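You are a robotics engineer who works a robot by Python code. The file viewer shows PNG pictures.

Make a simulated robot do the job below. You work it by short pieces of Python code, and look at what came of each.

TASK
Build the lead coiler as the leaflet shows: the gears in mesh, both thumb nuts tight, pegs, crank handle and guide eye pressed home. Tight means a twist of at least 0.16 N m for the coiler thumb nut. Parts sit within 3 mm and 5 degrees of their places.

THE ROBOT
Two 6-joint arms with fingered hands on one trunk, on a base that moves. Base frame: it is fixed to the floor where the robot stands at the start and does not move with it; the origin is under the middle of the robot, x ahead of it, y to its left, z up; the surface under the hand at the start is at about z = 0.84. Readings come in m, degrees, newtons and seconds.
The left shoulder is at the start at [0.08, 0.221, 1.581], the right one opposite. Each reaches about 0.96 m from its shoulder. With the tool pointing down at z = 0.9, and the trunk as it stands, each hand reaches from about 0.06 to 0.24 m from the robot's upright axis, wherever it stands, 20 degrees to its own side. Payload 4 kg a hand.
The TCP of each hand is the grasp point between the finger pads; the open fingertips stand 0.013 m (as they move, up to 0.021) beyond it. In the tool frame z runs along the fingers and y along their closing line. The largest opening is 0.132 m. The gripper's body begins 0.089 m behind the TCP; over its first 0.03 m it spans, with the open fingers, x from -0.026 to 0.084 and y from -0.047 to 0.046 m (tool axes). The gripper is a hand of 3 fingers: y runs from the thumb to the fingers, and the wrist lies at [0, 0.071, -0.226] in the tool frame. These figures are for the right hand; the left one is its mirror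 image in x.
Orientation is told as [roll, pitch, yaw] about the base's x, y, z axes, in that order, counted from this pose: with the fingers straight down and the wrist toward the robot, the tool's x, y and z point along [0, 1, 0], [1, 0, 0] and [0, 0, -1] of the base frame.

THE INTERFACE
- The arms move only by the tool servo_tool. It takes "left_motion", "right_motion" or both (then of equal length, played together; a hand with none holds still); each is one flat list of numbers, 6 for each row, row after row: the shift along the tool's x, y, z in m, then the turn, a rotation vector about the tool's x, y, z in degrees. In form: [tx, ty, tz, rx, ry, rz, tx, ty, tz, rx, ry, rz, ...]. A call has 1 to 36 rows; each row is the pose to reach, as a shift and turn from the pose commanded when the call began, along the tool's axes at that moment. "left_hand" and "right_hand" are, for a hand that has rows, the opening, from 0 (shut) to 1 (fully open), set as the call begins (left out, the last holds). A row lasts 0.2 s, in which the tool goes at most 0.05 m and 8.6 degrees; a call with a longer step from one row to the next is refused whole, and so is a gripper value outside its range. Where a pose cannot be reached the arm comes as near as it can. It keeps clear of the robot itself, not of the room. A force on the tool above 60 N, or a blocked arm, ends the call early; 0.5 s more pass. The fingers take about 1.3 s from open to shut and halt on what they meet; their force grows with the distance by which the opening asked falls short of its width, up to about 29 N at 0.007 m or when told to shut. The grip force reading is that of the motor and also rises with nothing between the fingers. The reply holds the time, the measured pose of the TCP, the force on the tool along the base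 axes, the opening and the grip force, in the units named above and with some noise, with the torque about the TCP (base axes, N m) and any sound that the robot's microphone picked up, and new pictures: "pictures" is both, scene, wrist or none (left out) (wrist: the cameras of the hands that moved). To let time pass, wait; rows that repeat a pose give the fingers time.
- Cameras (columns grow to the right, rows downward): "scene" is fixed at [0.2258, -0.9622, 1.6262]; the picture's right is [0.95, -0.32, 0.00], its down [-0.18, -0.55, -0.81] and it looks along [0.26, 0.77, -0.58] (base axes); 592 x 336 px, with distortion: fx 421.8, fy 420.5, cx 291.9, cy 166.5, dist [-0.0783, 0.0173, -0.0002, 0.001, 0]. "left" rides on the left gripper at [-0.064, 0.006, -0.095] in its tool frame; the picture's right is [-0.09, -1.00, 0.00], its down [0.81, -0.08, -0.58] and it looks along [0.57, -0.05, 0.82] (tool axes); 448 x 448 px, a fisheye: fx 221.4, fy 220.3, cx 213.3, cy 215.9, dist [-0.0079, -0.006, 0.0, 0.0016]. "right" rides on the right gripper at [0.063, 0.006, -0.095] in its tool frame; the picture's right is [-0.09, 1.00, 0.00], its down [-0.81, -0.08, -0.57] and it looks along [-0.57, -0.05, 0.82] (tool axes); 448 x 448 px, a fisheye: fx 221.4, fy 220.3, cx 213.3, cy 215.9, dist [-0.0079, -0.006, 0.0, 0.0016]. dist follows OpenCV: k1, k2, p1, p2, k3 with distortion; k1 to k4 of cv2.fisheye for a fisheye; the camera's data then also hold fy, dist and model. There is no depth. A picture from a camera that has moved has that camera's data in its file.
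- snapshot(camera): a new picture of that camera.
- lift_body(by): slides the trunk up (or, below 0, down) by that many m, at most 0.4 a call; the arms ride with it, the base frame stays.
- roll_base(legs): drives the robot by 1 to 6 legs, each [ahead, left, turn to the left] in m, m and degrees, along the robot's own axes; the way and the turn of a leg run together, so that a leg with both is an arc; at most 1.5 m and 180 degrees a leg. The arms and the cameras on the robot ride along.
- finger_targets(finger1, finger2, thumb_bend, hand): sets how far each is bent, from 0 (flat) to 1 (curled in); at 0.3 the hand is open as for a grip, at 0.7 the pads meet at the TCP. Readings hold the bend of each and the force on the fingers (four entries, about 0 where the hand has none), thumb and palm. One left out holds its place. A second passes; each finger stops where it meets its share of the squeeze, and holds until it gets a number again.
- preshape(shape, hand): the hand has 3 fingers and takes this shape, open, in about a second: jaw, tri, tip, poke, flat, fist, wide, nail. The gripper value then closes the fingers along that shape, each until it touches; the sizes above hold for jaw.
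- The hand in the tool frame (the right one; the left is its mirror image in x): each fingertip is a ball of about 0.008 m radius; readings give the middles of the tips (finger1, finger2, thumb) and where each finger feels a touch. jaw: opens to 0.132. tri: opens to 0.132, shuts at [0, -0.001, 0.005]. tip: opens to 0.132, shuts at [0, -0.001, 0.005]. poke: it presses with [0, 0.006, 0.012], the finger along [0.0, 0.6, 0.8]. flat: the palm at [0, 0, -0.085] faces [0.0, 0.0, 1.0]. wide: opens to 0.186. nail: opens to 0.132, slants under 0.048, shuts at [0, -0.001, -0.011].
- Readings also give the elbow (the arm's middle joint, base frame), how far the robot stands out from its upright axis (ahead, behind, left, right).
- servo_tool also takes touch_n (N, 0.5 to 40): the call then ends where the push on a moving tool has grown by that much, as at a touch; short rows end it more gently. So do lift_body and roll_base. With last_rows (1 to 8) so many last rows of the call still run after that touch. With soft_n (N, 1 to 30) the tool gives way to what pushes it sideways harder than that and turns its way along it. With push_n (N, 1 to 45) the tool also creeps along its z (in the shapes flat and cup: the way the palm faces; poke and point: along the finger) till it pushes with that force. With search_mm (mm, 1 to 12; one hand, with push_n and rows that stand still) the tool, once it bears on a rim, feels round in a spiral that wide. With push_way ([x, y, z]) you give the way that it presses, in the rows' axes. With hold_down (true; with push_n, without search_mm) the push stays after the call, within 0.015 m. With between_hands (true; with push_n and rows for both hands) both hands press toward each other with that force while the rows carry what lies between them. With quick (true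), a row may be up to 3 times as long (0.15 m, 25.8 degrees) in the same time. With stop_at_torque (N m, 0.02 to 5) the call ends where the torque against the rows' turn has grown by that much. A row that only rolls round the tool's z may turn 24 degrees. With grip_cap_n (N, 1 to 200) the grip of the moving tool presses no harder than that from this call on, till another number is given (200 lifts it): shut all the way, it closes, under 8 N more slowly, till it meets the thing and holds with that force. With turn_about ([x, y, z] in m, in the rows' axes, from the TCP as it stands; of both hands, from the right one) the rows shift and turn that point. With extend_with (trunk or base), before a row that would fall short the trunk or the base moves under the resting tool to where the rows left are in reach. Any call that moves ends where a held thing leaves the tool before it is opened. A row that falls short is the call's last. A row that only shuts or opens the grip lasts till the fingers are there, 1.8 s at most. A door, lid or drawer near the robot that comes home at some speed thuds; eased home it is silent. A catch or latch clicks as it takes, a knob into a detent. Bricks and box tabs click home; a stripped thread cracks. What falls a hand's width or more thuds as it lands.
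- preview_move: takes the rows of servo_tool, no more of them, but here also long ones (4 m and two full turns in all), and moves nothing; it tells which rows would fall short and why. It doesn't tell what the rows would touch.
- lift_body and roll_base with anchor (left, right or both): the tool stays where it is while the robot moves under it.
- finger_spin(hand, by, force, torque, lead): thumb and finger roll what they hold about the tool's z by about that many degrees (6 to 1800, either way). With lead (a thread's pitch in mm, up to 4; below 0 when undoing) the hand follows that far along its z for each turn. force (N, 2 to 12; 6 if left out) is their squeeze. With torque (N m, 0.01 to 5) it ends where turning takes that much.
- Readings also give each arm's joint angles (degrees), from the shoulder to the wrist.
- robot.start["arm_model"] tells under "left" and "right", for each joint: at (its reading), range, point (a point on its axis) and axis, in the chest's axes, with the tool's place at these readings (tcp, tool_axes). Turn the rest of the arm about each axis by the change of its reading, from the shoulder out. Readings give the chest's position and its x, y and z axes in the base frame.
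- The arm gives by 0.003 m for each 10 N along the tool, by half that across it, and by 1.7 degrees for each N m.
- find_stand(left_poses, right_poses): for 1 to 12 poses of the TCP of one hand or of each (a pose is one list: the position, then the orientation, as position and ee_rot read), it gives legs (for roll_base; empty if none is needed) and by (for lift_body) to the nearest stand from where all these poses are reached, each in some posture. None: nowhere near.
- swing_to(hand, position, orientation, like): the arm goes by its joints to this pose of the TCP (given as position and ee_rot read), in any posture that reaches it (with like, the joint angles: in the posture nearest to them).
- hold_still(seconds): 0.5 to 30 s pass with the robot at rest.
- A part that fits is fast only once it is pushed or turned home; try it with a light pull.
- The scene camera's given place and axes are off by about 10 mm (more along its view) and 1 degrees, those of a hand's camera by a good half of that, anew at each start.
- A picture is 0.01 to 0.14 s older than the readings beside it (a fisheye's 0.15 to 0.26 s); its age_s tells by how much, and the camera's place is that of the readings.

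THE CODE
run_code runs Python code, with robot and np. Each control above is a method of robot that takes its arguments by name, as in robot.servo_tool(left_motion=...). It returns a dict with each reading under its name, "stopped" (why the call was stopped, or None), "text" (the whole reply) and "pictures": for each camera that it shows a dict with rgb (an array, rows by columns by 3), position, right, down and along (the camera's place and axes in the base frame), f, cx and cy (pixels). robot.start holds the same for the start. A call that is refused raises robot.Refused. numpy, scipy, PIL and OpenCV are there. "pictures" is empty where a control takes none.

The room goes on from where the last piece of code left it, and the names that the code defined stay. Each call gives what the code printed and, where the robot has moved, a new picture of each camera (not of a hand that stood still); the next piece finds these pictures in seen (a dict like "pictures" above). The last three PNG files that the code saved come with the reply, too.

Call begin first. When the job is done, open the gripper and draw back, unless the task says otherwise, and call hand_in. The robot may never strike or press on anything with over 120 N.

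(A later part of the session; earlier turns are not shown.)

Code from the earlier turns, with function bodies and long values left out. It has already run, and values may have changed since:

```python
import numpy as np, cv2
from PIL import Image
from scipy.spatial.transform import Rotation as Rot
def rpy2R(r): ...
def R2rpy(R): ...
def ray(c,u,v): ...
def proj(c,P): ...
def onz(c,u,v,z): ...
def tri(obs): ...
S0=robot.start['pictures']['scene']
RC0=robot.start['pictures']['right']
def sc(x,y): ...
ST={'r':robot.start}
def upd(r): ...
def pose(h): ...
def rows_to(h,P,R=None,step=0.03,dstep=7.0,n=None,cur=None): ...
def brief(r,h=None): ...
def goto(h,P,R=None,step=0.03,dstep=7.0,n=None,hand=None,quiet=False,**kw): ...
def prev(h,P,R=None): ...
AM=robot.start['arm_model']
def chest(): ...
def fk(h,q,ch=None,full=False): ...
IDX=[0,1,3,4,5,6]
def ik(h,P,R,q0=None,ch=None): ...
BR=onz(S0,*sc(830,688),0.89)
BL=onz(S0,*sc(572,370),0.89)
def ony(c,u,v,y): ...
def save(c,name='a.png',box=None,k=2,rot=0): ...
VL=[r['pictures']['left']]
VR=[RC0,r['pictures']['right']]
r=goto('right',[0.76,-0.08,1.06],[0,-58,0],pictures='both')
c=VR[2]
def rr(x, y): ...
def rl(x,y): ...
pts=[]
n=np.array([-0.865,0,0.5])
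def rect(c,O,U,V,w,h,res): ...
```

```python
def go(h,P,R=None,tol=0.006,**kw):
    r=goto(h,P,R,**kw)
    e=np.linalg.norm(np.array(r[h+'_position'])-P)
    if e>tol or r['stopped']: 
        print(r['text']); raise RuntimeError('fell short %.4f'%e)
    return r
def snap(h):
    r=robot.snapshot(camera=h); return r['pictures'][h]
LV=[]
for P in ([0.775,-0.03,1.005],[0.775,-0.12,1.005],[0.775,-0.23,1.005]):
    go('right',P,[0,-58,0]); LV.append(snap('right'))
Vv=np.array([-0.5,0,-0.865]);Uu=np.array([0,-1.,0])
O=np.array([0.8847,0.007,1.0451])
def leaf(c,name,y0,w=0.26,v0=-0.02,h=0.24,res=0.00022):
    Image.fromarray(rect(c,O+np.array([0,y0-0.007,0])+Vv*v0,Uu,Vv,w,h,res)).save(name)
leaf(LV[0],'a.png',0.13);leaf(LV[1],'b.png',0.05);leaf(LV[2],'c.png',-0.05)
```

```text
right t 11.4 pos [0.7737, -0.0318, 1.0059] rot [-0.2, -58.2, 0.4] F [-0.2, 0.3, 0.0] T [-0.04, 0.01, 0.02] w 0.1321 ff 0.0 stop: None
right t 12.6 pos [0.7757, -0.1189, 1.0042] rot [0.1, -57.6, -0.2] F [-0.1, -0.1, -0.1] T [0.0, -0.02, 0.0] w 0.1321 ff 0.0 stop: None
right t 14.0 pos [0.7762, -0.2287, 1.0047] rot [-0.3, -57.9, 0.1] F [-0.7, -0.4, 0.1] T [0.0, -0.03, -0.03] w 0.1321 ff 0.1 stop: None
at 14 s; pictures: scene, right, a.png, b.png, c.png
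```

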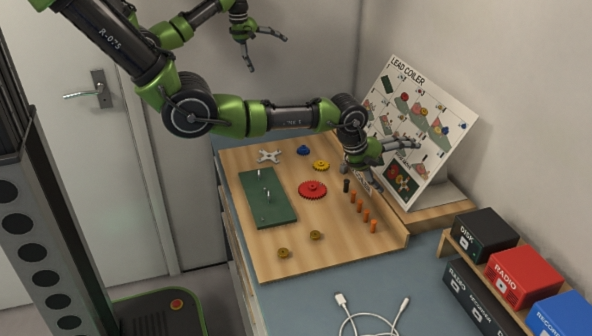

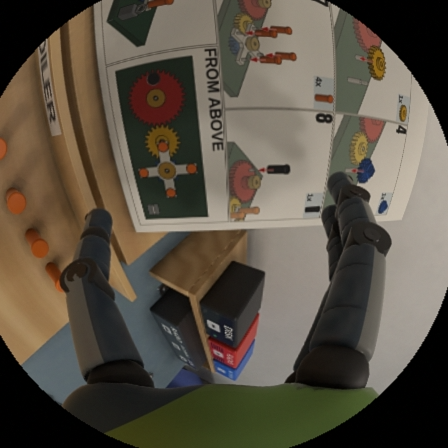

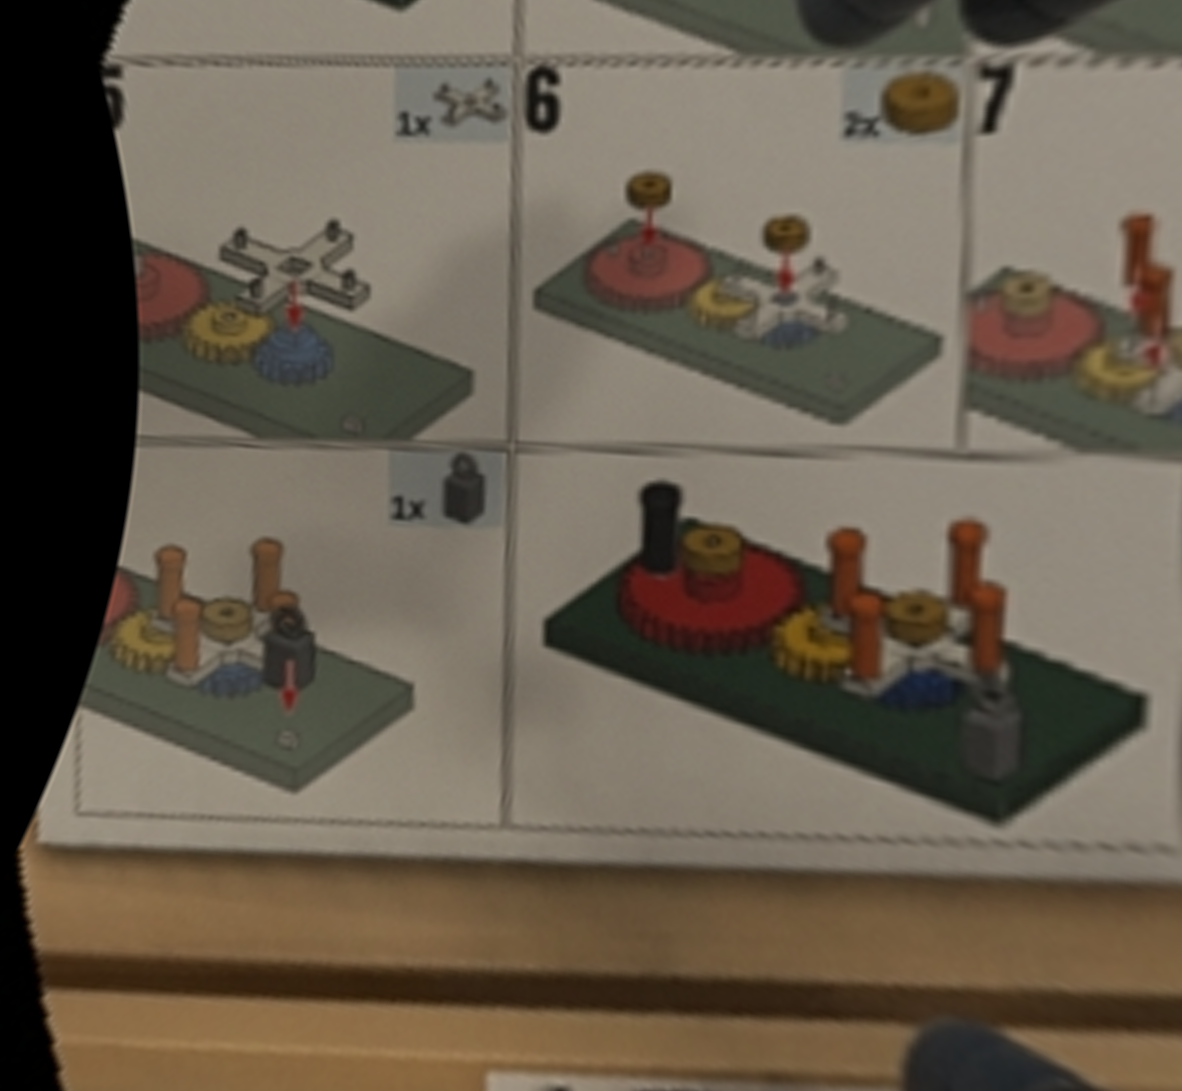

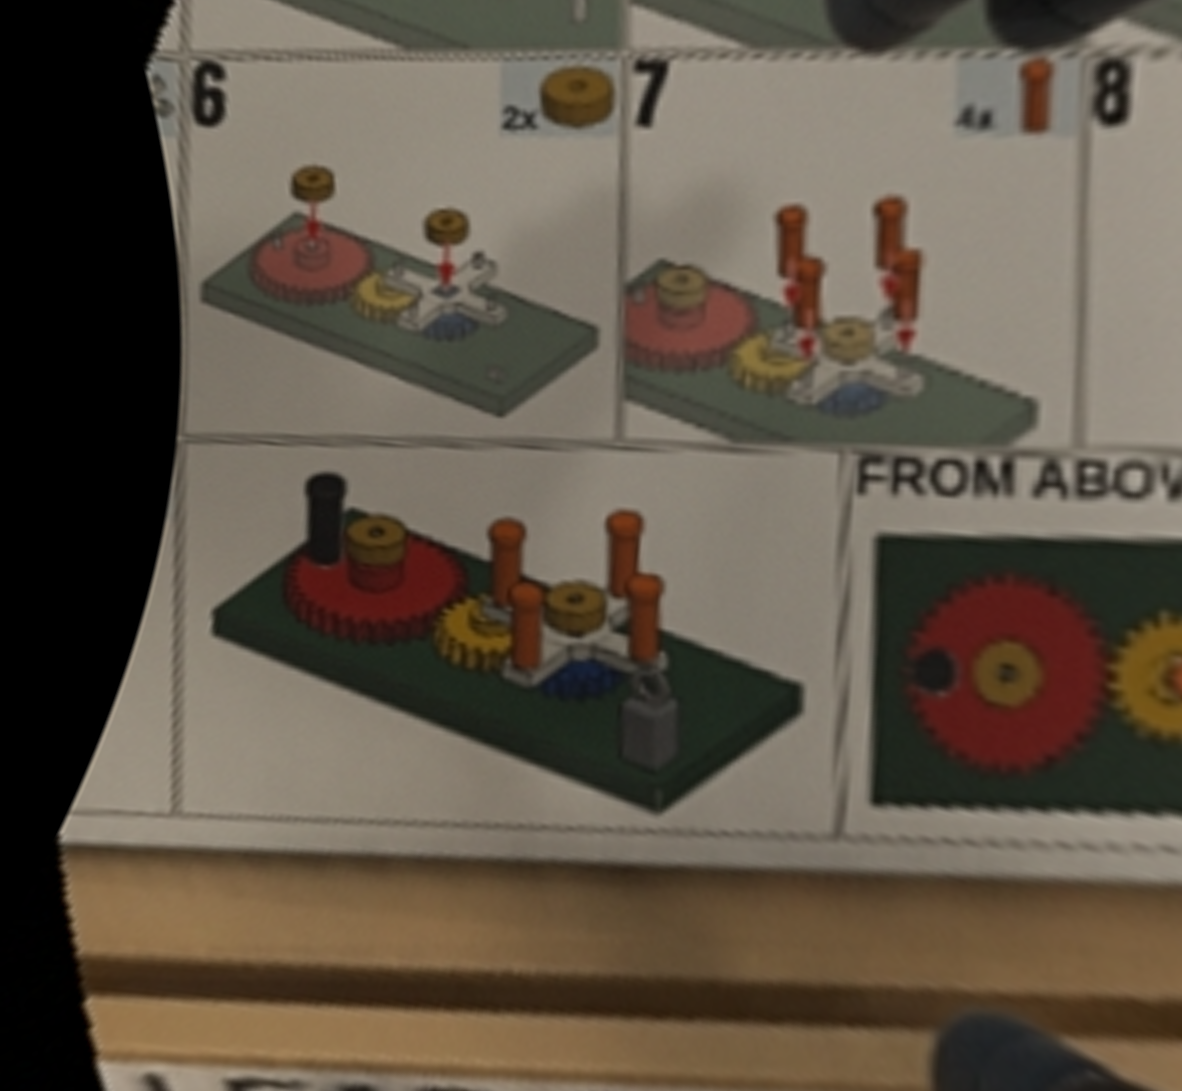

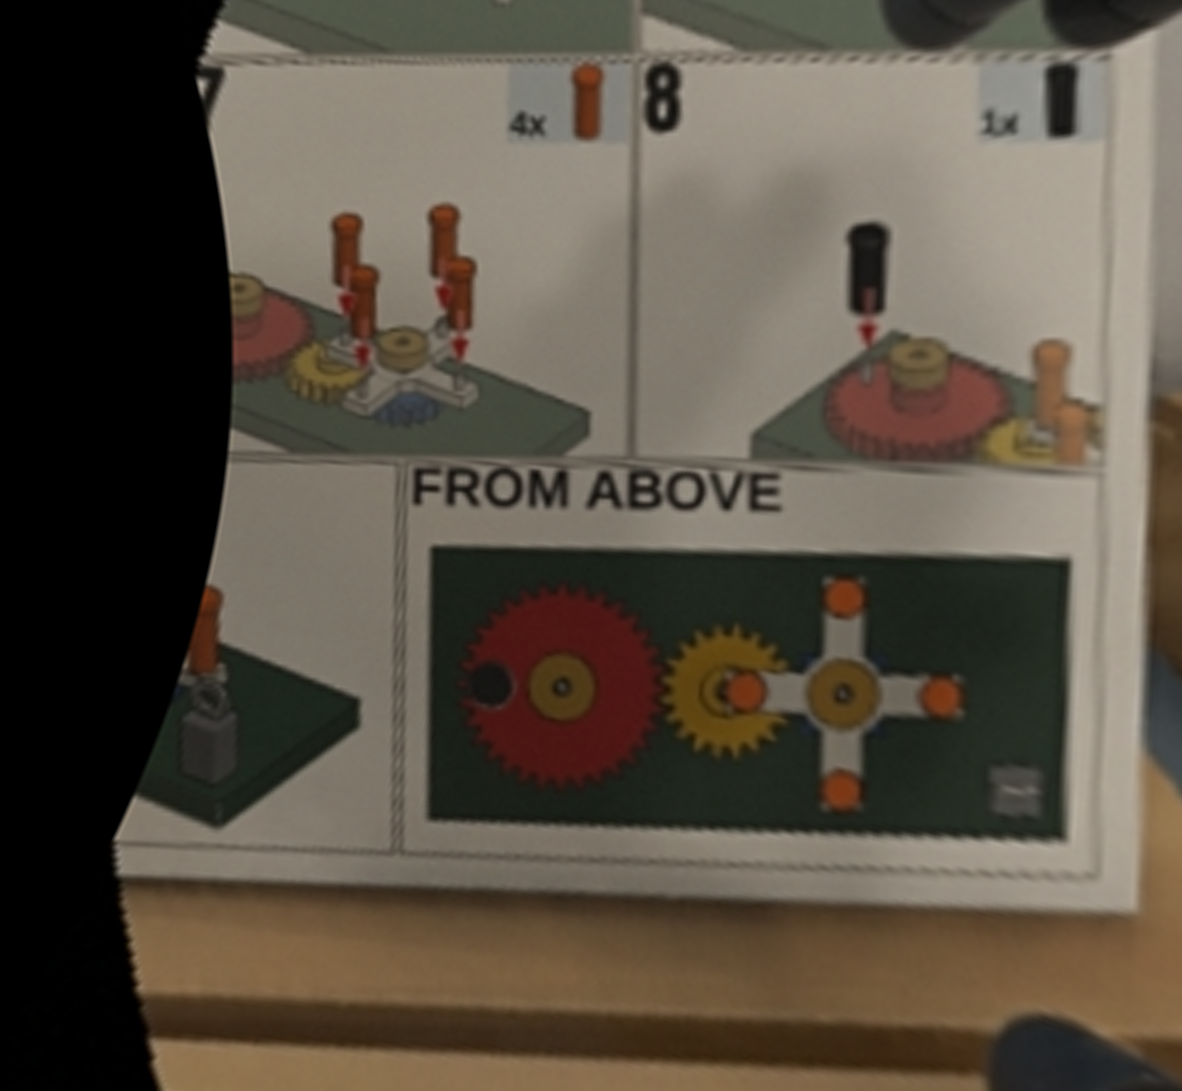

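```python
for P in ([0.825,-0.20,1.10],[0.825,-0.02,1.10]):
    go('right',P,[0,-58,0]); LV.append(snap('right'))
leaf(LV[3],'a.png',-0.01,v0=-0.13,h=0.16);leaf(LV[4],'b.png',0.13,v0=-0.13,h=0.16)
```

```text
right t 15.6 pos [0.8244, -0.1995, 1.1014] rot [0.4, -58.1, -0.2] F [0.6, 0.2, -0.7] T [0.02, 0.01, -0.02] w 0.1321 ff 0.1 stop: None
right t 17.4 pos [0.8242, -0.021, 1.0984] rot [-0.1, -58.2, 0.1] F [-0.1, -0.5, 0.2] T [0.0, -0.02, -0.01] w 0.1321 ff 0.0 stop: None
at 17 s; pictures: scene, right, a.png, b.png
```

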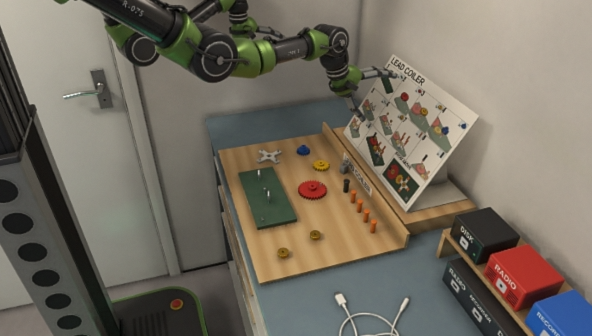

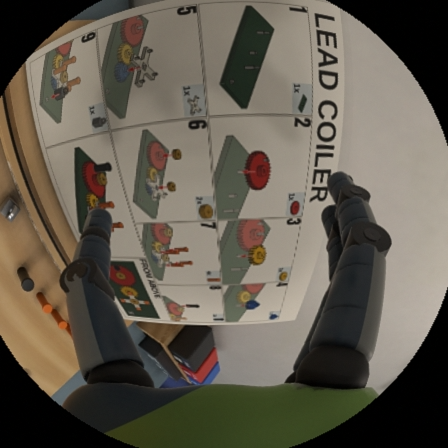

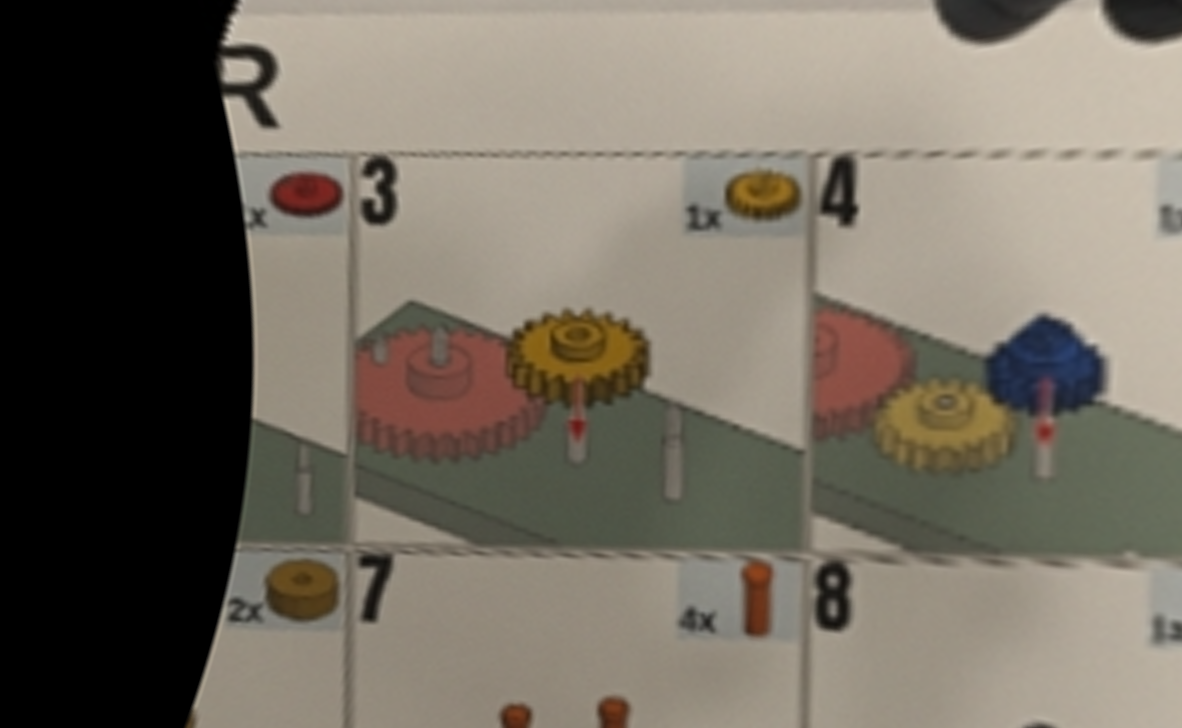

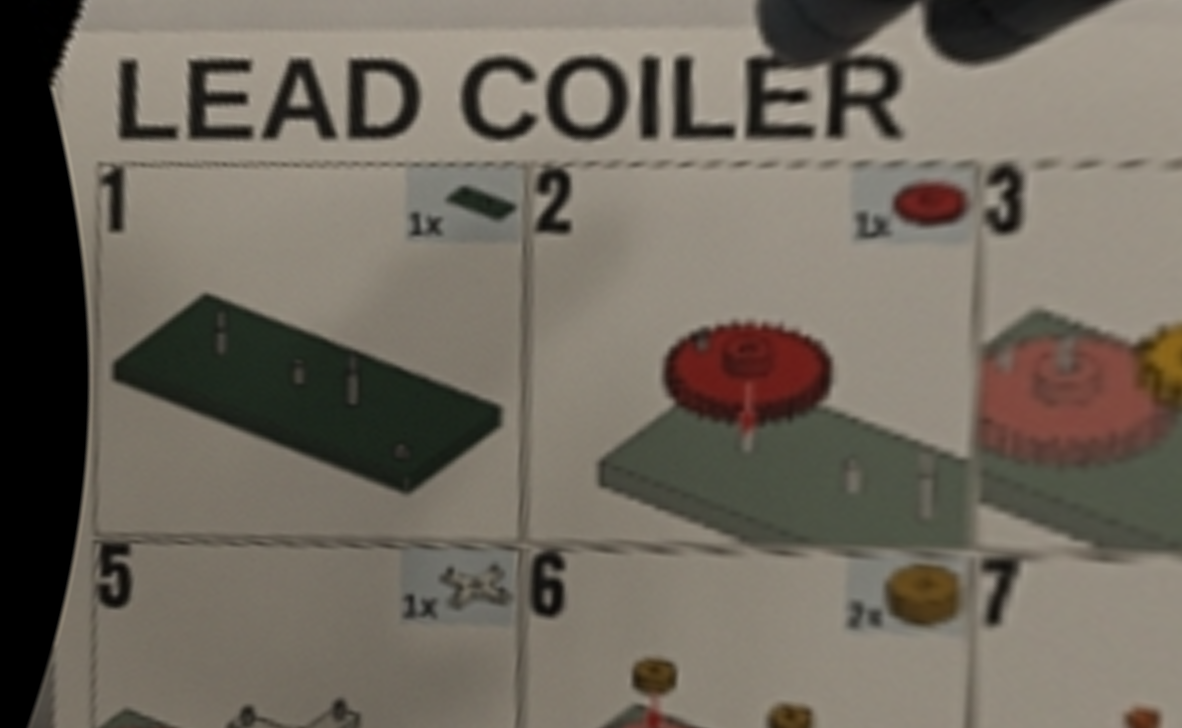

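```python
go('right',[0.70,-0.12,1.10],[0,-50,0])
print(ST['r']['right_joint angles'],ST['r']['chest position'])
def margin(h,q):
    rg=np.array(AM[h]['range'])[IDX];x=q[IDX];m=np.minimum(x-rg[:,0],rg[:,1]-x); m[2]-=10; return m.min()
places=dict(redax=[0.455,0.03],blueax=[0.455,-0.07],stub=[0.415,-0.15],red=[0.59,-0.066],yel=[0.66,0.04],blue=[0.64,0.135],cross=[0.52,0.14],peg1=[0.68,-0.28],eye=[0.71,0.0],nut1=[0.435,-0.28])
cp0=np.array(robot.start['chest position'])
for dz in (-0.05,-0.1,-0.15):
  ch=(cp0+[0,0,dz],chest()[1])
  for yaw in (90,110,135,160):
    s=''
    for n,p in places.items():
        o=[]
        for z in (0.855,0.96):
            q,e=ik('right',np.r_[p,z],[0,0,yaw],[-20,20,0,60,-35,-80,-90],ch)
            o.append('%d'%margin('right',q) if e<0.05 else 'X')
        s+=' %s:%s'%(n,'/'.join(o))
    print(dz,yaw,s)
```

```text
right t 19.2 pos [0.6991, -0.1199, 1.0994] rot [-0.1, -50.0, 0.2] F [-0.4, -0.1, 0.8] T [0.02, -0.04, -0.01] w 0.1321 ff 0.1 stop: None
[-11.6, 19.4, 0.0, 87.2, -2.1, -96.6, 11.0] [0.0044, 0.0006, 1.5808]
-0.05 90  redax:11/X blueax:12/X stub:15/1 red:12/9 yel:X/X blue:X/X cross:X/7 peg1:X/29 eye:X/X nut1:28/15
-0.05 110  redax:19/4 blueax:23/9 stub:27/13 red:28/19 yel:X/X blue:X/X cross:X/13 peg1:X/39 eye:X/X nut1:41/27
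-0.05 135  redax:33/19 blueax:38/24 stub:43/24 red:41/33 yel:X/24 blue:X/X cross:X/24 peg1:19/42 eye:X/X nut1:42/24
-0.05 160  redax:48/34 blueax:50/31 stub:40/21 red:48/37 yel:X/38 blue:X/18 cross:27/38 peg1:20/11 eye:X/24 nut1:10/6
-0.1 90  redax:3/X blueax:5/X stub:8/X red:18/3 yel:X/X blue:X/X cross:X/X peg1:0/22 eye:X/X nut1:22/8
-0.1 110  redax:12/X blueax:16/3 stub:20/7 red:27/13 yel:X/21 blue:X/X cross:10/5 peg1:26/32 eye:X/X nut1:35/20
-0.1 135  redax:26/13 blueax:32/18 stub:34/17 red:41/27 yel:X/33 blue:X/14 cross:31/18 peg1:38/38 eye:X/24 nut1:33/16
-0.1 160  redax:41/27 blueax:40/24 stub:30/14 red:42/33 yel:19/45 blue:X/34 cross:43/31 peg1:15/9 eye:X/38 nut1:8/4
-0.15 90  redax:X/X blueax:X/X stub:2/X red:10/X yel:X/9 blue:X/X cross:8/X peg1:30/15 eye:X/X nut1:15/2
-0.15 110  redax:5/X blueax:10/X stub:14/1 red:20/7 yel:X/15 blue:X/X cross:14/X peg1:39/25 eye:X/16 nut1:28/14
-0.15 135  redax:19/7 blueax:25/11 stub:25/11 red:34/21 yel:22/27 blue:X/28 cross:25/12 peg1:43/34 eye:X/34 nut1:25/10
-0.15 160  redax:35/20 blueax:32/18 stub:22/7 red:38/30 yel:37/38 blue:15/38 cross:38/25 peg1:12/8 eye:22/38 nut1:6/3
at 19 s; pictures: scene, right
```

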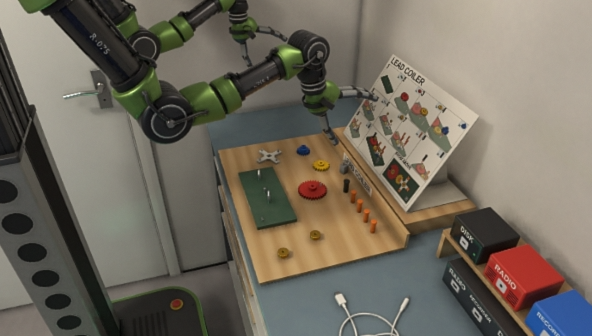

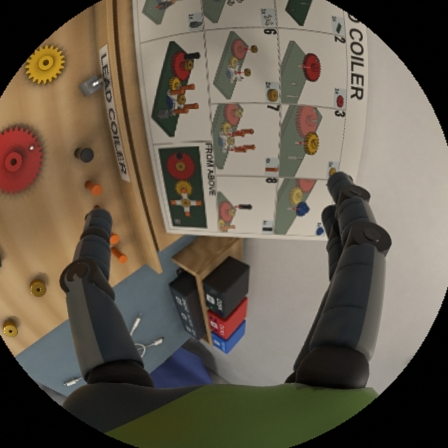

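```python
def ok(h,P,R=None,verbose=True):
    r=robot.preview_move(**{h+'_motion':rows_to(h,P,R,0.03,7)})
    good='every row is in reach' in r['text']
    if not good and verbose: print(r['text'])
    return good
if ok('right',[0.58,-0.12,1.10],[0,-30,135]): print('ok1')
if ok('right',[0.58,-0.12,1.10],[30,0,100]): print('ok2')
if ok('right',[0.58,-0.12,1.10],[0,0,140]): print('ok3')
```

```text
ok1
right hand would fall short: row 6, 7, 8, 9, 10, 11, 12, 13, 14, 15, 16, 17, 18 (row 6: joint 5 at its end (1 is at the shoulder); short by 0.005 m and 5.0 degrees; no clear posture reaches the last pose from here; it does with the base 0.0 m ahead and 0.1 to the left; it does with the tool turned by [-7.0, -12.0, 5.0] degrees about the base axes; with extend_with the robot looks for a place from which the rows are in reach)
right fingertips at the last pose, as now bent (base frame): [[0.555, -0.05, 1.103], [0.575, -0.046, 1.091], [0.591, -0.194, 1.098]]
ok3
at 19 s; pictures: scene
```

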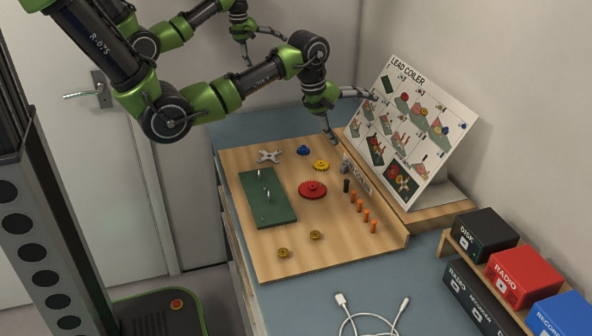

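```python
go('right',[0.58,-0.12,1.10],[0,0,140])
r=upd(robot.lift_body(by=-0.08)); brief(r); print(r['right_joint angles'],r['chest position'])
def view(h='right'):
    r=robot.snapshot(camera=h); c=r['pictures'][h]
    return c,r
c,r=view(); print(r.keys()); print(r['text'])
save(c,'a.png',k=2.5)
```

```text
right t 24.0 pos [0.5799, -0.1207, 1.1014] rot [-0.1, 0.1, 140.0] F [-0.7, 0.3, -0.1] T [0.0, 0.01, -0.02] w 0.1321 ff 0.0 stop: None
left t 25.4 pos [0.6192, 0.3601, 1.0382] rot [0.0, -40.1, 0.2] F [0.2, -0.6, 0.4] T [-0.01, -0.04, -0.01] w 0.1316 ff 0.1 stop: None
right t 25.4 pos [0.5801, -0.1193, 1.0226] rot [0.0, 0.1, 139.9] F [0.2, 0.1, -0.1] T [-0.01, 0.04, 0.03] w 0.1321 ff 0.1 stop: None
[-18.2, 15.5, 0.0, 97.7, -33.2, -89.3, -128.5] [0.0049, 0.0006, 1.5006]
dict_keys(['stopped', 'text', 'taken', 'pictures'])
taken
at 25 s; pictures: scene, right, left, a.png
```

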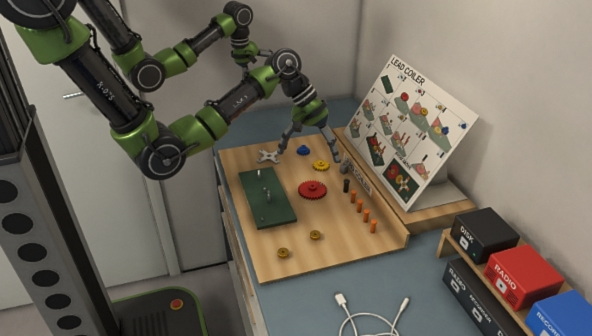

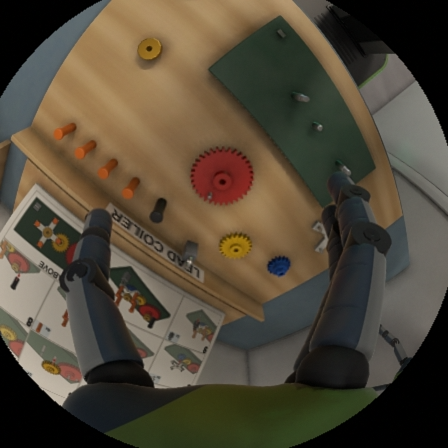

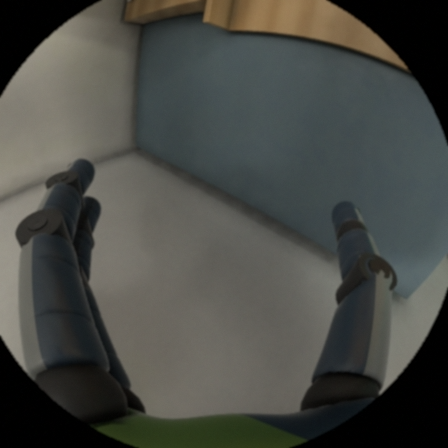

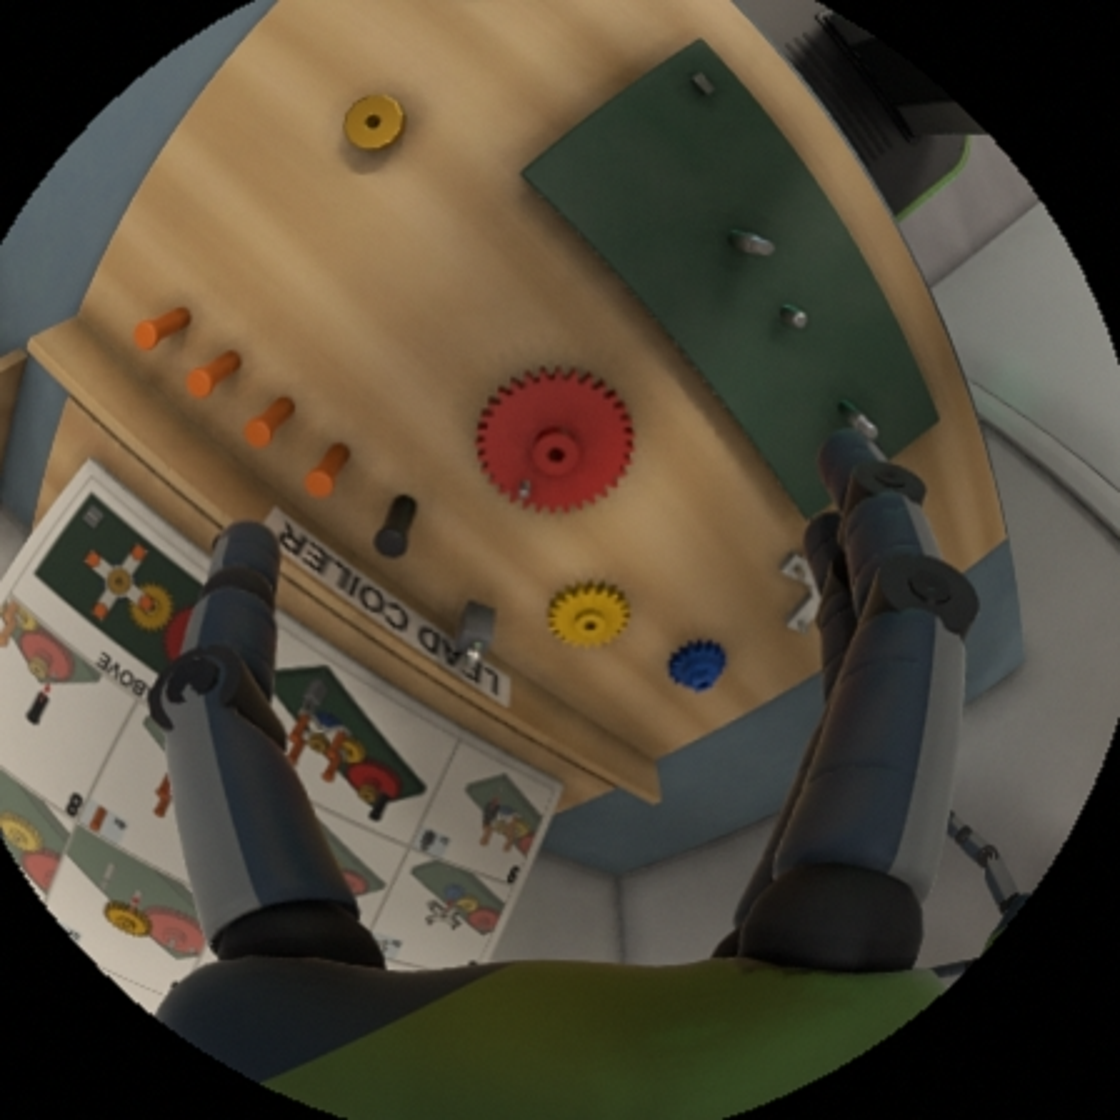

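```python
def camR(c): return np.array([c['right'],c['down'],c['along']]).T
for i in range(4):
    c=snap('right'); print(c['position'],c['right'],c['along'])
for i in range(5):
    r=upd(robot.servo_tool(right_motion=[0]*6,pictures='wrist')); c=r['pictures']['right']; p,R=pose('right')
    print(r['clock'],p,r['right_ee_rot'],c['position'],R.T@(c['position']-p),(R.T@camR(c)).ravel())
print(r['text'])
print(repr(c['position']),c['position'][0])
```

```text
[ 0.5345 -0.1644  1.1171] [-0.7026  0.7116 -0.0034] [ 0.4107  0.4014 -0.8186]
[ 0.5345 -0.1644  1.1171] [-0.7026  0.7116 -0.0034] [ 0.4107  0.4014 -0.8186]
[ 0.5345 -0.1644  1.1171] [-0.7026  0.7116 -0.0034] [ 0.4107  0.4014 -0.8186]
[ 0.5345 -0.1644  1.1171] [-0.7026  0.7116 -0.0034] [ 0.4107  0.4014 -0.8186]
25.9 [ 0.5794 -0.1203  1.021 ] [0.0, 0.1, 139.9] [ 0.5339 -0.1646  1.1168] [ 0.0632  0.0061 -0.0958] [-0.0916 -0.8142 -0.5732  0.9958 -0.0756 -0.0518 -0.0011 -0.5756  0.8178]
26.2 [ 0.5798 -0.1202  1.0209] [0.0, 0.1, 139.9] [ 0.5342 -0.1645  1.1167] [ 0.0633  0.0062 -0.0958] [-0.0918 -0.8143 -0.5731  0.9958 -0.0758 -0.0517 -0.0012 -0.5755  0.8178]
26.5 [ 0.5796 -0.1202  1.0211] [0.0, 0.1, 139.9] [ 0.534  -0.1645  1.1168] [ 0.0633  0.0062 -0.0957] [-0.0918 -0.8141 -0.5734  0.9958 -0.0756 -0.0518 -0.001  -0.5757  0.8176]
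26.8 [ 0.5797 -0.1203  1.021 ] [0.0, 0.1, 139.9] [ 0.5341 -0.1645  1.1167] [ 0.0632  0.0062 -0.0957] [-0.0918 -0.8142 -0.5733  0.9958 -0.0757 -0.0518 -0.0011 -0.5756  0.8178]
27.1 [ 0.5796 -0.1202  1.021 ] [0.0, 0.1, 139.9] [ 0.5341 -0.1645  1.1167] [ 0.0632  0.0061 -0.0957] [-0.0918 -0.8142 -0.5733  0.9958 -0.0756 -0.0518 -0.0011 -0.5756  0.8177]
clock: 27.1
left_position: [0.6187, 0.36, 1.0369]
left_ee_rot: [0.1, -39.9, 0.3]
left_force: [-0.9, -0.5, 0.3]
left_mean force: [-0.25, 0.13, -0.21]
left_wrist_torque: [0.02, -0.01, 0.0]
left_width: 0.1316
left_finger_force: 0.1
left_shape: jaw
left_bend: [0.3, 0.3, 0.3]
left_finger forces: [0.0, 0.0, 0.1, 0.1, 0.1, 0.0]
left_fingertips: [[-0.0125, 0.0738, 0.0057], [0.0117, 0.0738, 0.0048], [0.0004, -0.0751, 0.0039]]
left_joint angles: [17.3, 15.8, 0.0, 98.6, 0.0, -114.3, -17.1]
left_elbow: [0.2123, 0.2643, 1.1507]
right_position: [0.5796, -0.1202, 1.021]
right_ee_rot: [0.0, 0.1, 139.9]
right_force: [0.2, 0.2, 0.0]
right_mean force: [0.09, 0.55, -0.35]
right_wrist_torque: [-0.01, -0.01, 0.01]
right_width: 0.1321
right_finger_force: 0.0
right_shape: jaw
right_bend: [0.3, 0.3, 0.3]
right_finger forces: [0.0, 0.0, 0.1, 0.0, 0.0, 0.1]
right_fingertips: [[0.0119, 0.0738, 0.005], [-0.012, 0.0744, 0.005], [-0.0002, -0.074, 0.0031]]
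right_joint angles: [-18.2, 15.4, 0.0, 97.7, -33.2, -89.2, -128.4]
right_elbow: [0.2081, -0.1777, 1.1478]
right joints allow a turn about the tool's z of: [40.0, -40.0]
trunk travel left (down, up): [-0.754, 0.086]
robot x, y, heading: [0.0015, -0.0024, -0.1]
stands out: [0.69, 0.29, 0.409, 0.31]
chest position: [0.0047, 0.0015, 1.502]
chest axes: [[1.0, 0.0, -0.0026], [0.0, 1.0, -0.0006], [0.0026, 0.0006, 1.0]]
array([ 0.5341, -0.1645,  1.1167]) 0.5341
at 27 s; pictures: scene
```

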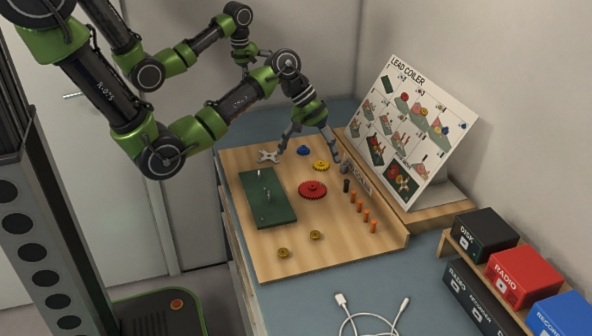

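```python
TM=np.array([0.06325,0.00615,-0.09573]);RM=np.array([[-0.0918,-0.8142,-0.5733],[0.9958,-0.0757,-0.0518],[-0.0011,-0.5756,0.8178]])
u_,s_,vt_=np.linalg.svd(RM);RM=u_@vt_
def look(h='right',rows=2):
    r=upd(robot.servo_tool(**{h+'_motion':[0]*6*rows},pictures='wrist')); c=dict(r['pictures'][h])
    c['tp'],c['tR']=pose(h); c['h']=h; c['r']={k:v for k,v in r.items() if k!='pictures'}
    if h=='right':
        u,s,vt=np.linalg.svd(camR(c)@RM.T); c['tR']=u@vt
    return c
CV=[look()]
plan=[([0.60,-0.20,0.98],[0,0,120]),([0.50,-0.22,0.98],[0,0,95]),([0.47,-0.15,0.97],[0,0,130]),([0.50,-0.05,0.97],[0,0,165]),
([0.52,0.05,0.97],[0,0,180]),([0.56,0.10,0.97],[0,0,150]),([0.63,0.08,0.98],[0,0,140]),([0.65,-0.02,0.98],[0,0,165]),([0.64,-0.08,0.99],[20,0,150]),
([0.66,-0.10,1.0],[25,0,110]),([0.62,-0.12,1.0],[0,-20,110]),([0.58,-0.05,1.0],[-20,0,140]),([0.55,-0.05,1.0],[0,20,140]),([0.60,-0.1,1.0],[0,-25,75])]
for P,o in plan:
    if ok('right',P,o,False):
        go('right',P,o,quiet=True); CV.append(look()); print(len(CV)-1,P,o,ST['r']['right_joint angles'])
    else: print('skip',P,o)
def sheet(cs,name='a.png',n=4,k=1):
    W=int(448*k); im=Image.new('RGB',(W*n,W*((len(cs)+n-1)//n)))
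    for i,c in enumerate(cs): im.paste(Image.fromarray(c['rgb']).resize((W,W),Image.BICUBIC),(i%n*W,i//n*W))
    im.save(name)
sheet(CV)
```

```text
1 [0.6, -0.2, 0.98] [0, 0, 120] [-9.5, 17.5, 0.0, 87.5, -36.8, -89.0, -115.2]
2 [0.5, -0.22, 0.98] [0, 0, 95] [-9.8, 6.5, 0.0, 102.7, -42.2, -107.0, -98.8]
3 [0.47, -0.15, 0.97] [0, 0, 130] [-20.0, -1.6, 0.0, 110.0, -37.2, -92.0, -116.9]
4 [0.5, -0.05, 0.97] [0, 0, 165] [-28.2, 3.4, 0.0, 104.3, -26.7, -77.8, -137.8]
5 [0.52, 0.05, 0.97] [0, 0, 180] [-36.4, 12.0, 0.0, 93.1, -23.6, -72.4, -143.2]
6 [0.56, 0.1, 0.97] [0, 0, 150] [-40.9, 26.8, 0.0, 71.5, -38.2, -84.3, -110.1]
7 [0.63, 0.08, 0.98] [0, 0, 140] [-34.9, 37.7, 0.0, 55.4, -38.5, -82.6, -104.0]
8 [0.65, -0.02, 0.98] [0, 0, 165] [-23.7, 26.6, 0.0, 74.0, -25.6, -69.4, -138.7]
9 [0.64, -0.08, 0.99] [20, 0, 150] [-24.4, 33.6, 0.0, 61.7, -42.8, -84.0, -132.6]
skip [0.66, -0.1, 1.0] [25, 0, 110]
10 [0.62, -0.12, 1.0] [0, -20, 110] [-9.4, 27.4, 0.0, 77.6, -19.9, -100.6, -104.9]
11 [0.58, -0.05, 1.0] [-20, 0, 140] [-21.5, 7.9, 0.0, 101.6, -27.0, -74.7, -112.1]
12 [0.55, -0.05, 1.0] [0, 20, 140] [-36.5, 10.0, 0.0, 94.6, -57.4, -85.7, -109.5]
13 [0.6, -0.1, 1.0] [0, -25, 75] [-10.0, 22.5, 0.0, 84.9, -14.8, -113.2, -70.0]
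at 56 s; pictures: scene, right, a.png
```

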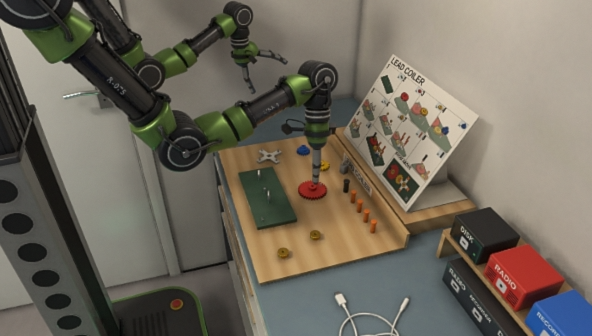

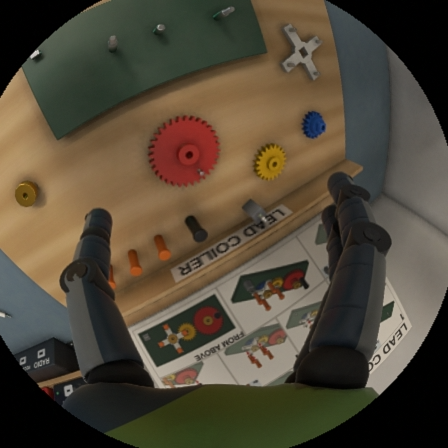

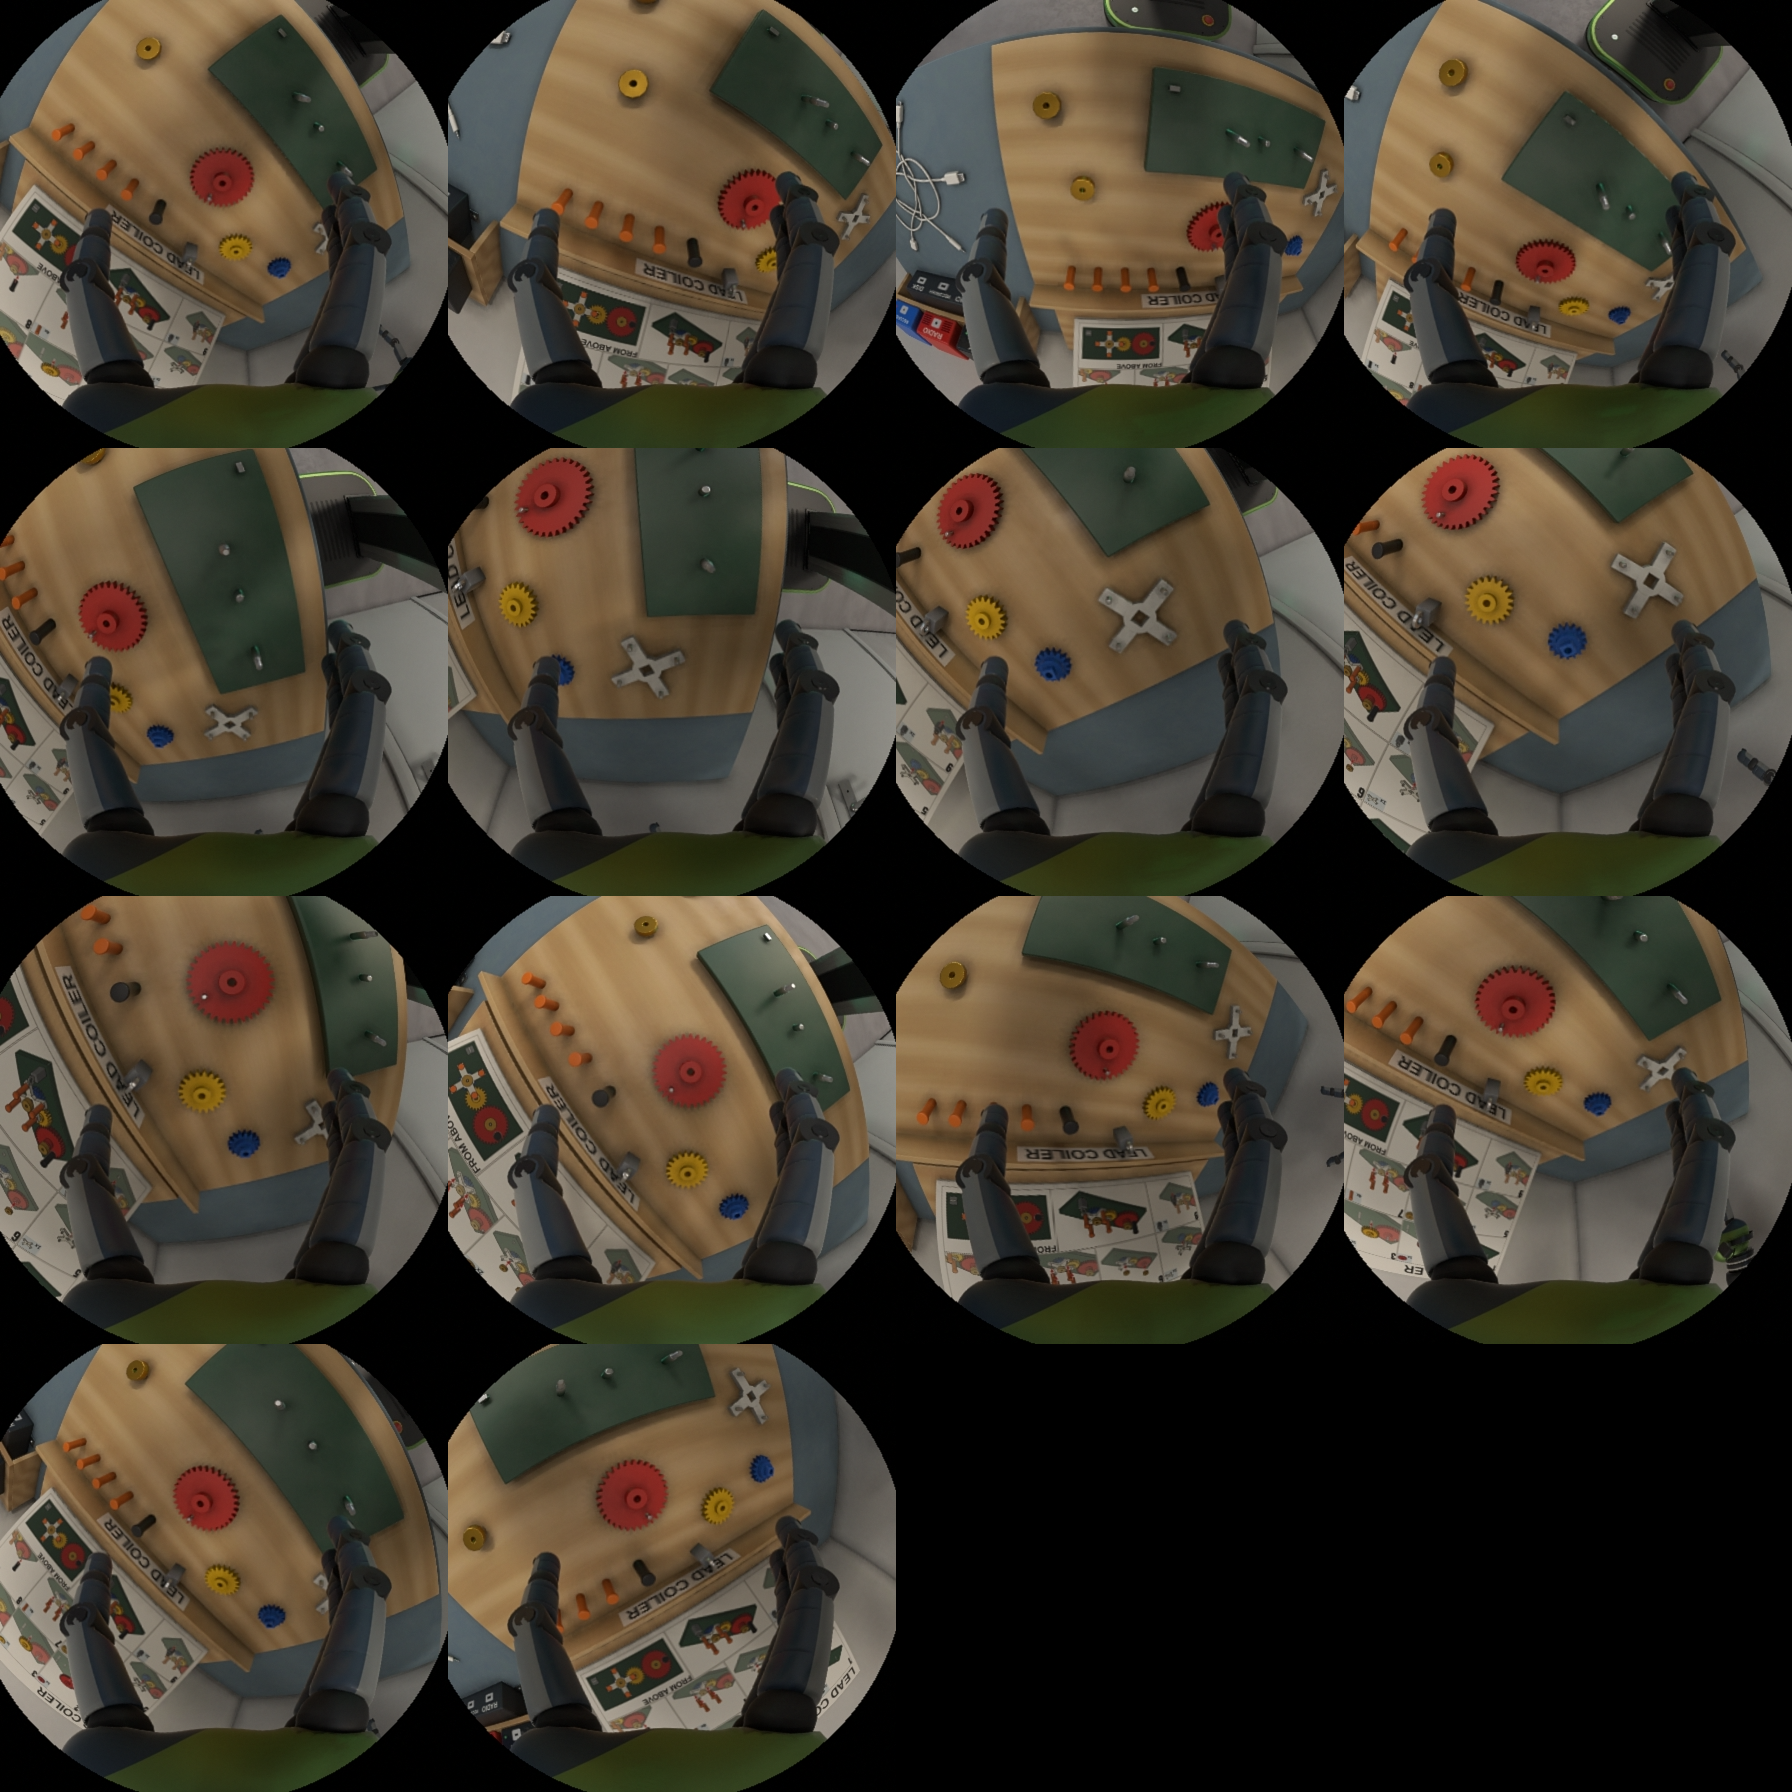

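```python
def addpose(c):
    c=dict(c)
    if 'tR' not in c:
        u,s,vt=np.linalg.svd(camR(c)@RM.T); c['tR']=u@vt; c['tp']=c['position']-c['tR']@TM
    return c
ALL=CV+[addpose(c) for c in [RC0,VR[2]]+LV]
CAL=np.zeros(10)  # dt(mm), drot(deg), df, dfy, dcx, dcy
def cal(c,x=None):
    x=CAL if x is None else x
    Rc=c['tR']@RM@Rot.from_rotvec(np.radians(x[3:6])).as_matrix()
    d=dict(c); d['position']=c['tp']+c['tR']@(TM+x[:3]/1000); d['right'],d['down'],d['along']=Rc.T
    d['f']=221.4+x[6];d['fy']=220.3+x[7];d['cx']=213.3+x[8];d['cy']=215.9+x[9]
    return d
# mask of open fingers / outside of the image circle
st=np.stack([c['rgb'].astype(float).mean(2) for c in ALL]); 
MASK=np.zeros((448,448),np.uint8); cv2.circle(MASK,(213,216),238,1,-1)
cv2.fillPoly(MASK,[np.array([[82,208],[102,204],[116,215],[114,285],[150,368],[160,380],[280,380],[292,365],[322,280],[318,215],[324,175],[340,166],[358,180],[395,228],[388,300],[372,385],[400,448],[40,448],[78,372],[55,280],[75,240]])],0)
def gray(c): return c['rgb'].astype(np.float32).mean(2)
def patch(c,P,U,V,half,res):
    s=np.arange(-half,half+1)*res
    G=P+s[None,:,None]*U+s[:,None,None]*V
    uv=proj(c,G).astype(np.float32)
    im=cv2.remap(c['rgb'].astype(np.float32),uv[...,0],uv[...,1],cv2.INTER_CUBIC)
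    m=cv2.remap(MASK,uv[...,0],uv[...,1],cv2.INTER_NEAREST)
    return im,m
def subpix(M):
    j,i=np.unravel_index(M.argmax(),M.shape)
    if not(0<i<M.shape[1]-1 and 0<j<M.shape[0]-1): return None
    dx=.5*(M[j,i-1]-M[j,i+1])/(M[j,i-1]-2*M[j,i]+M[j,i+1]);dy=.5*(M[j-1,i]-M[j+1,i])/(M[j-1,i]-2*M[j,i]+M[j+1,i])
    return i+dx-(M.shape[1]-1)/2,j+dy-(M.shape[0]-1)/2,M[j,i]
def track(F,views,srch,thr=0.8):
    P,U,V,half,res,ref=F['P'],F['U'],F['V'],F['half'],F['res'],F['ref']
    cr=views[ref]; d=ray(cr,*F['uv']); N=np.cross(U,V); Pr=cr['position']+d*((P-cr['position'])@N)/(d@N)
    T,m=patch(cr,Pr,U,V,half,res); T=cv2.GaussianBlur(T.mean(2),(0,0),1.0)
    obs=[(ref,*F['uv'])]
    for k,c in enumerate(views):
        if k==ref: continue
        D=P-c['position']; dist=np.linalg.norm(D)
        if abs(D@N)/dist<0.45 or dist>0.4: continue
        I,m=patch(c,P,U,V,half+srch,res)
        if m[srch:-srch,srch:-srch].min()==0: continue
        s=subpix(cv2.matchTemplate(cv2.GaussianBlur(I.mean(2),(0,0),0.6),T,cv2.TM_CCOEFF_NORMED))
        if s is None or s[2]<thr: continue
        obs.append((k,*proj(c,P+U*s[0]*res+V*s[1]*res)))
    return obs
EX=np.array([0,-1.,0]);EY=np.array([-1.,0,0])
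FE=[]
def addf(name,ref,u,v,z,half=12,res=0.0005):
    FE.append(dict(n=name,ref=ref,uv=(u,v),P=onz(cal(ALL[ref]),u,v,z),U=EX,V=EY,half=half,res=res))
print(tri([(ALL[0],222,181.5),(ALL[5],97,47),(ALL[8],231,86)]))
print(tri([(ALL[0],149,48),(ALL[2],187,188),(ALL[14],146,119)]))
print(tri([(ALL[0],209,69),(ALL[2],249,169),(ALL[4],134,40)]))
print(tri([(ALL[6],241,170),(ALL[5],198,220),(ALL[7],306,132)]))
print(tri([(ALL[7],143,155),(ALL[8],201,197),(ALL[5],65,159)]))
```

```text
(array([ 0.6147, -0.0698,  0.8635]), [array([-0.1, -0.4]), array([-0.4, -0.3]), array([0.3, 0.8])])
(array([ 0.5514, -0.2509,  0.8621]), [array([-3.3, -2.3]), array([-1.7, -0.9]), array([ 0.2, -6.4])])
(array([ 0.5282, -0.1797,  0.8595]), [array([-1.7, -0.2]), array([ 2.2, -2. ]), array([-1.5, -0.1])])
(array([0.548 , 0.1376, 0.8551]), [array([ 1.8, -2.5]), array([-2.1,  0.6]), array([0.2, 0.7])])
(array([0.687 , 0.0347, 0.8575]), [array([ 0.8, -0.7]), array([-0.6,  1.8]), array([ 0. , -1.5])])
at 56 s; pictures: none, as the robot has not moved
```

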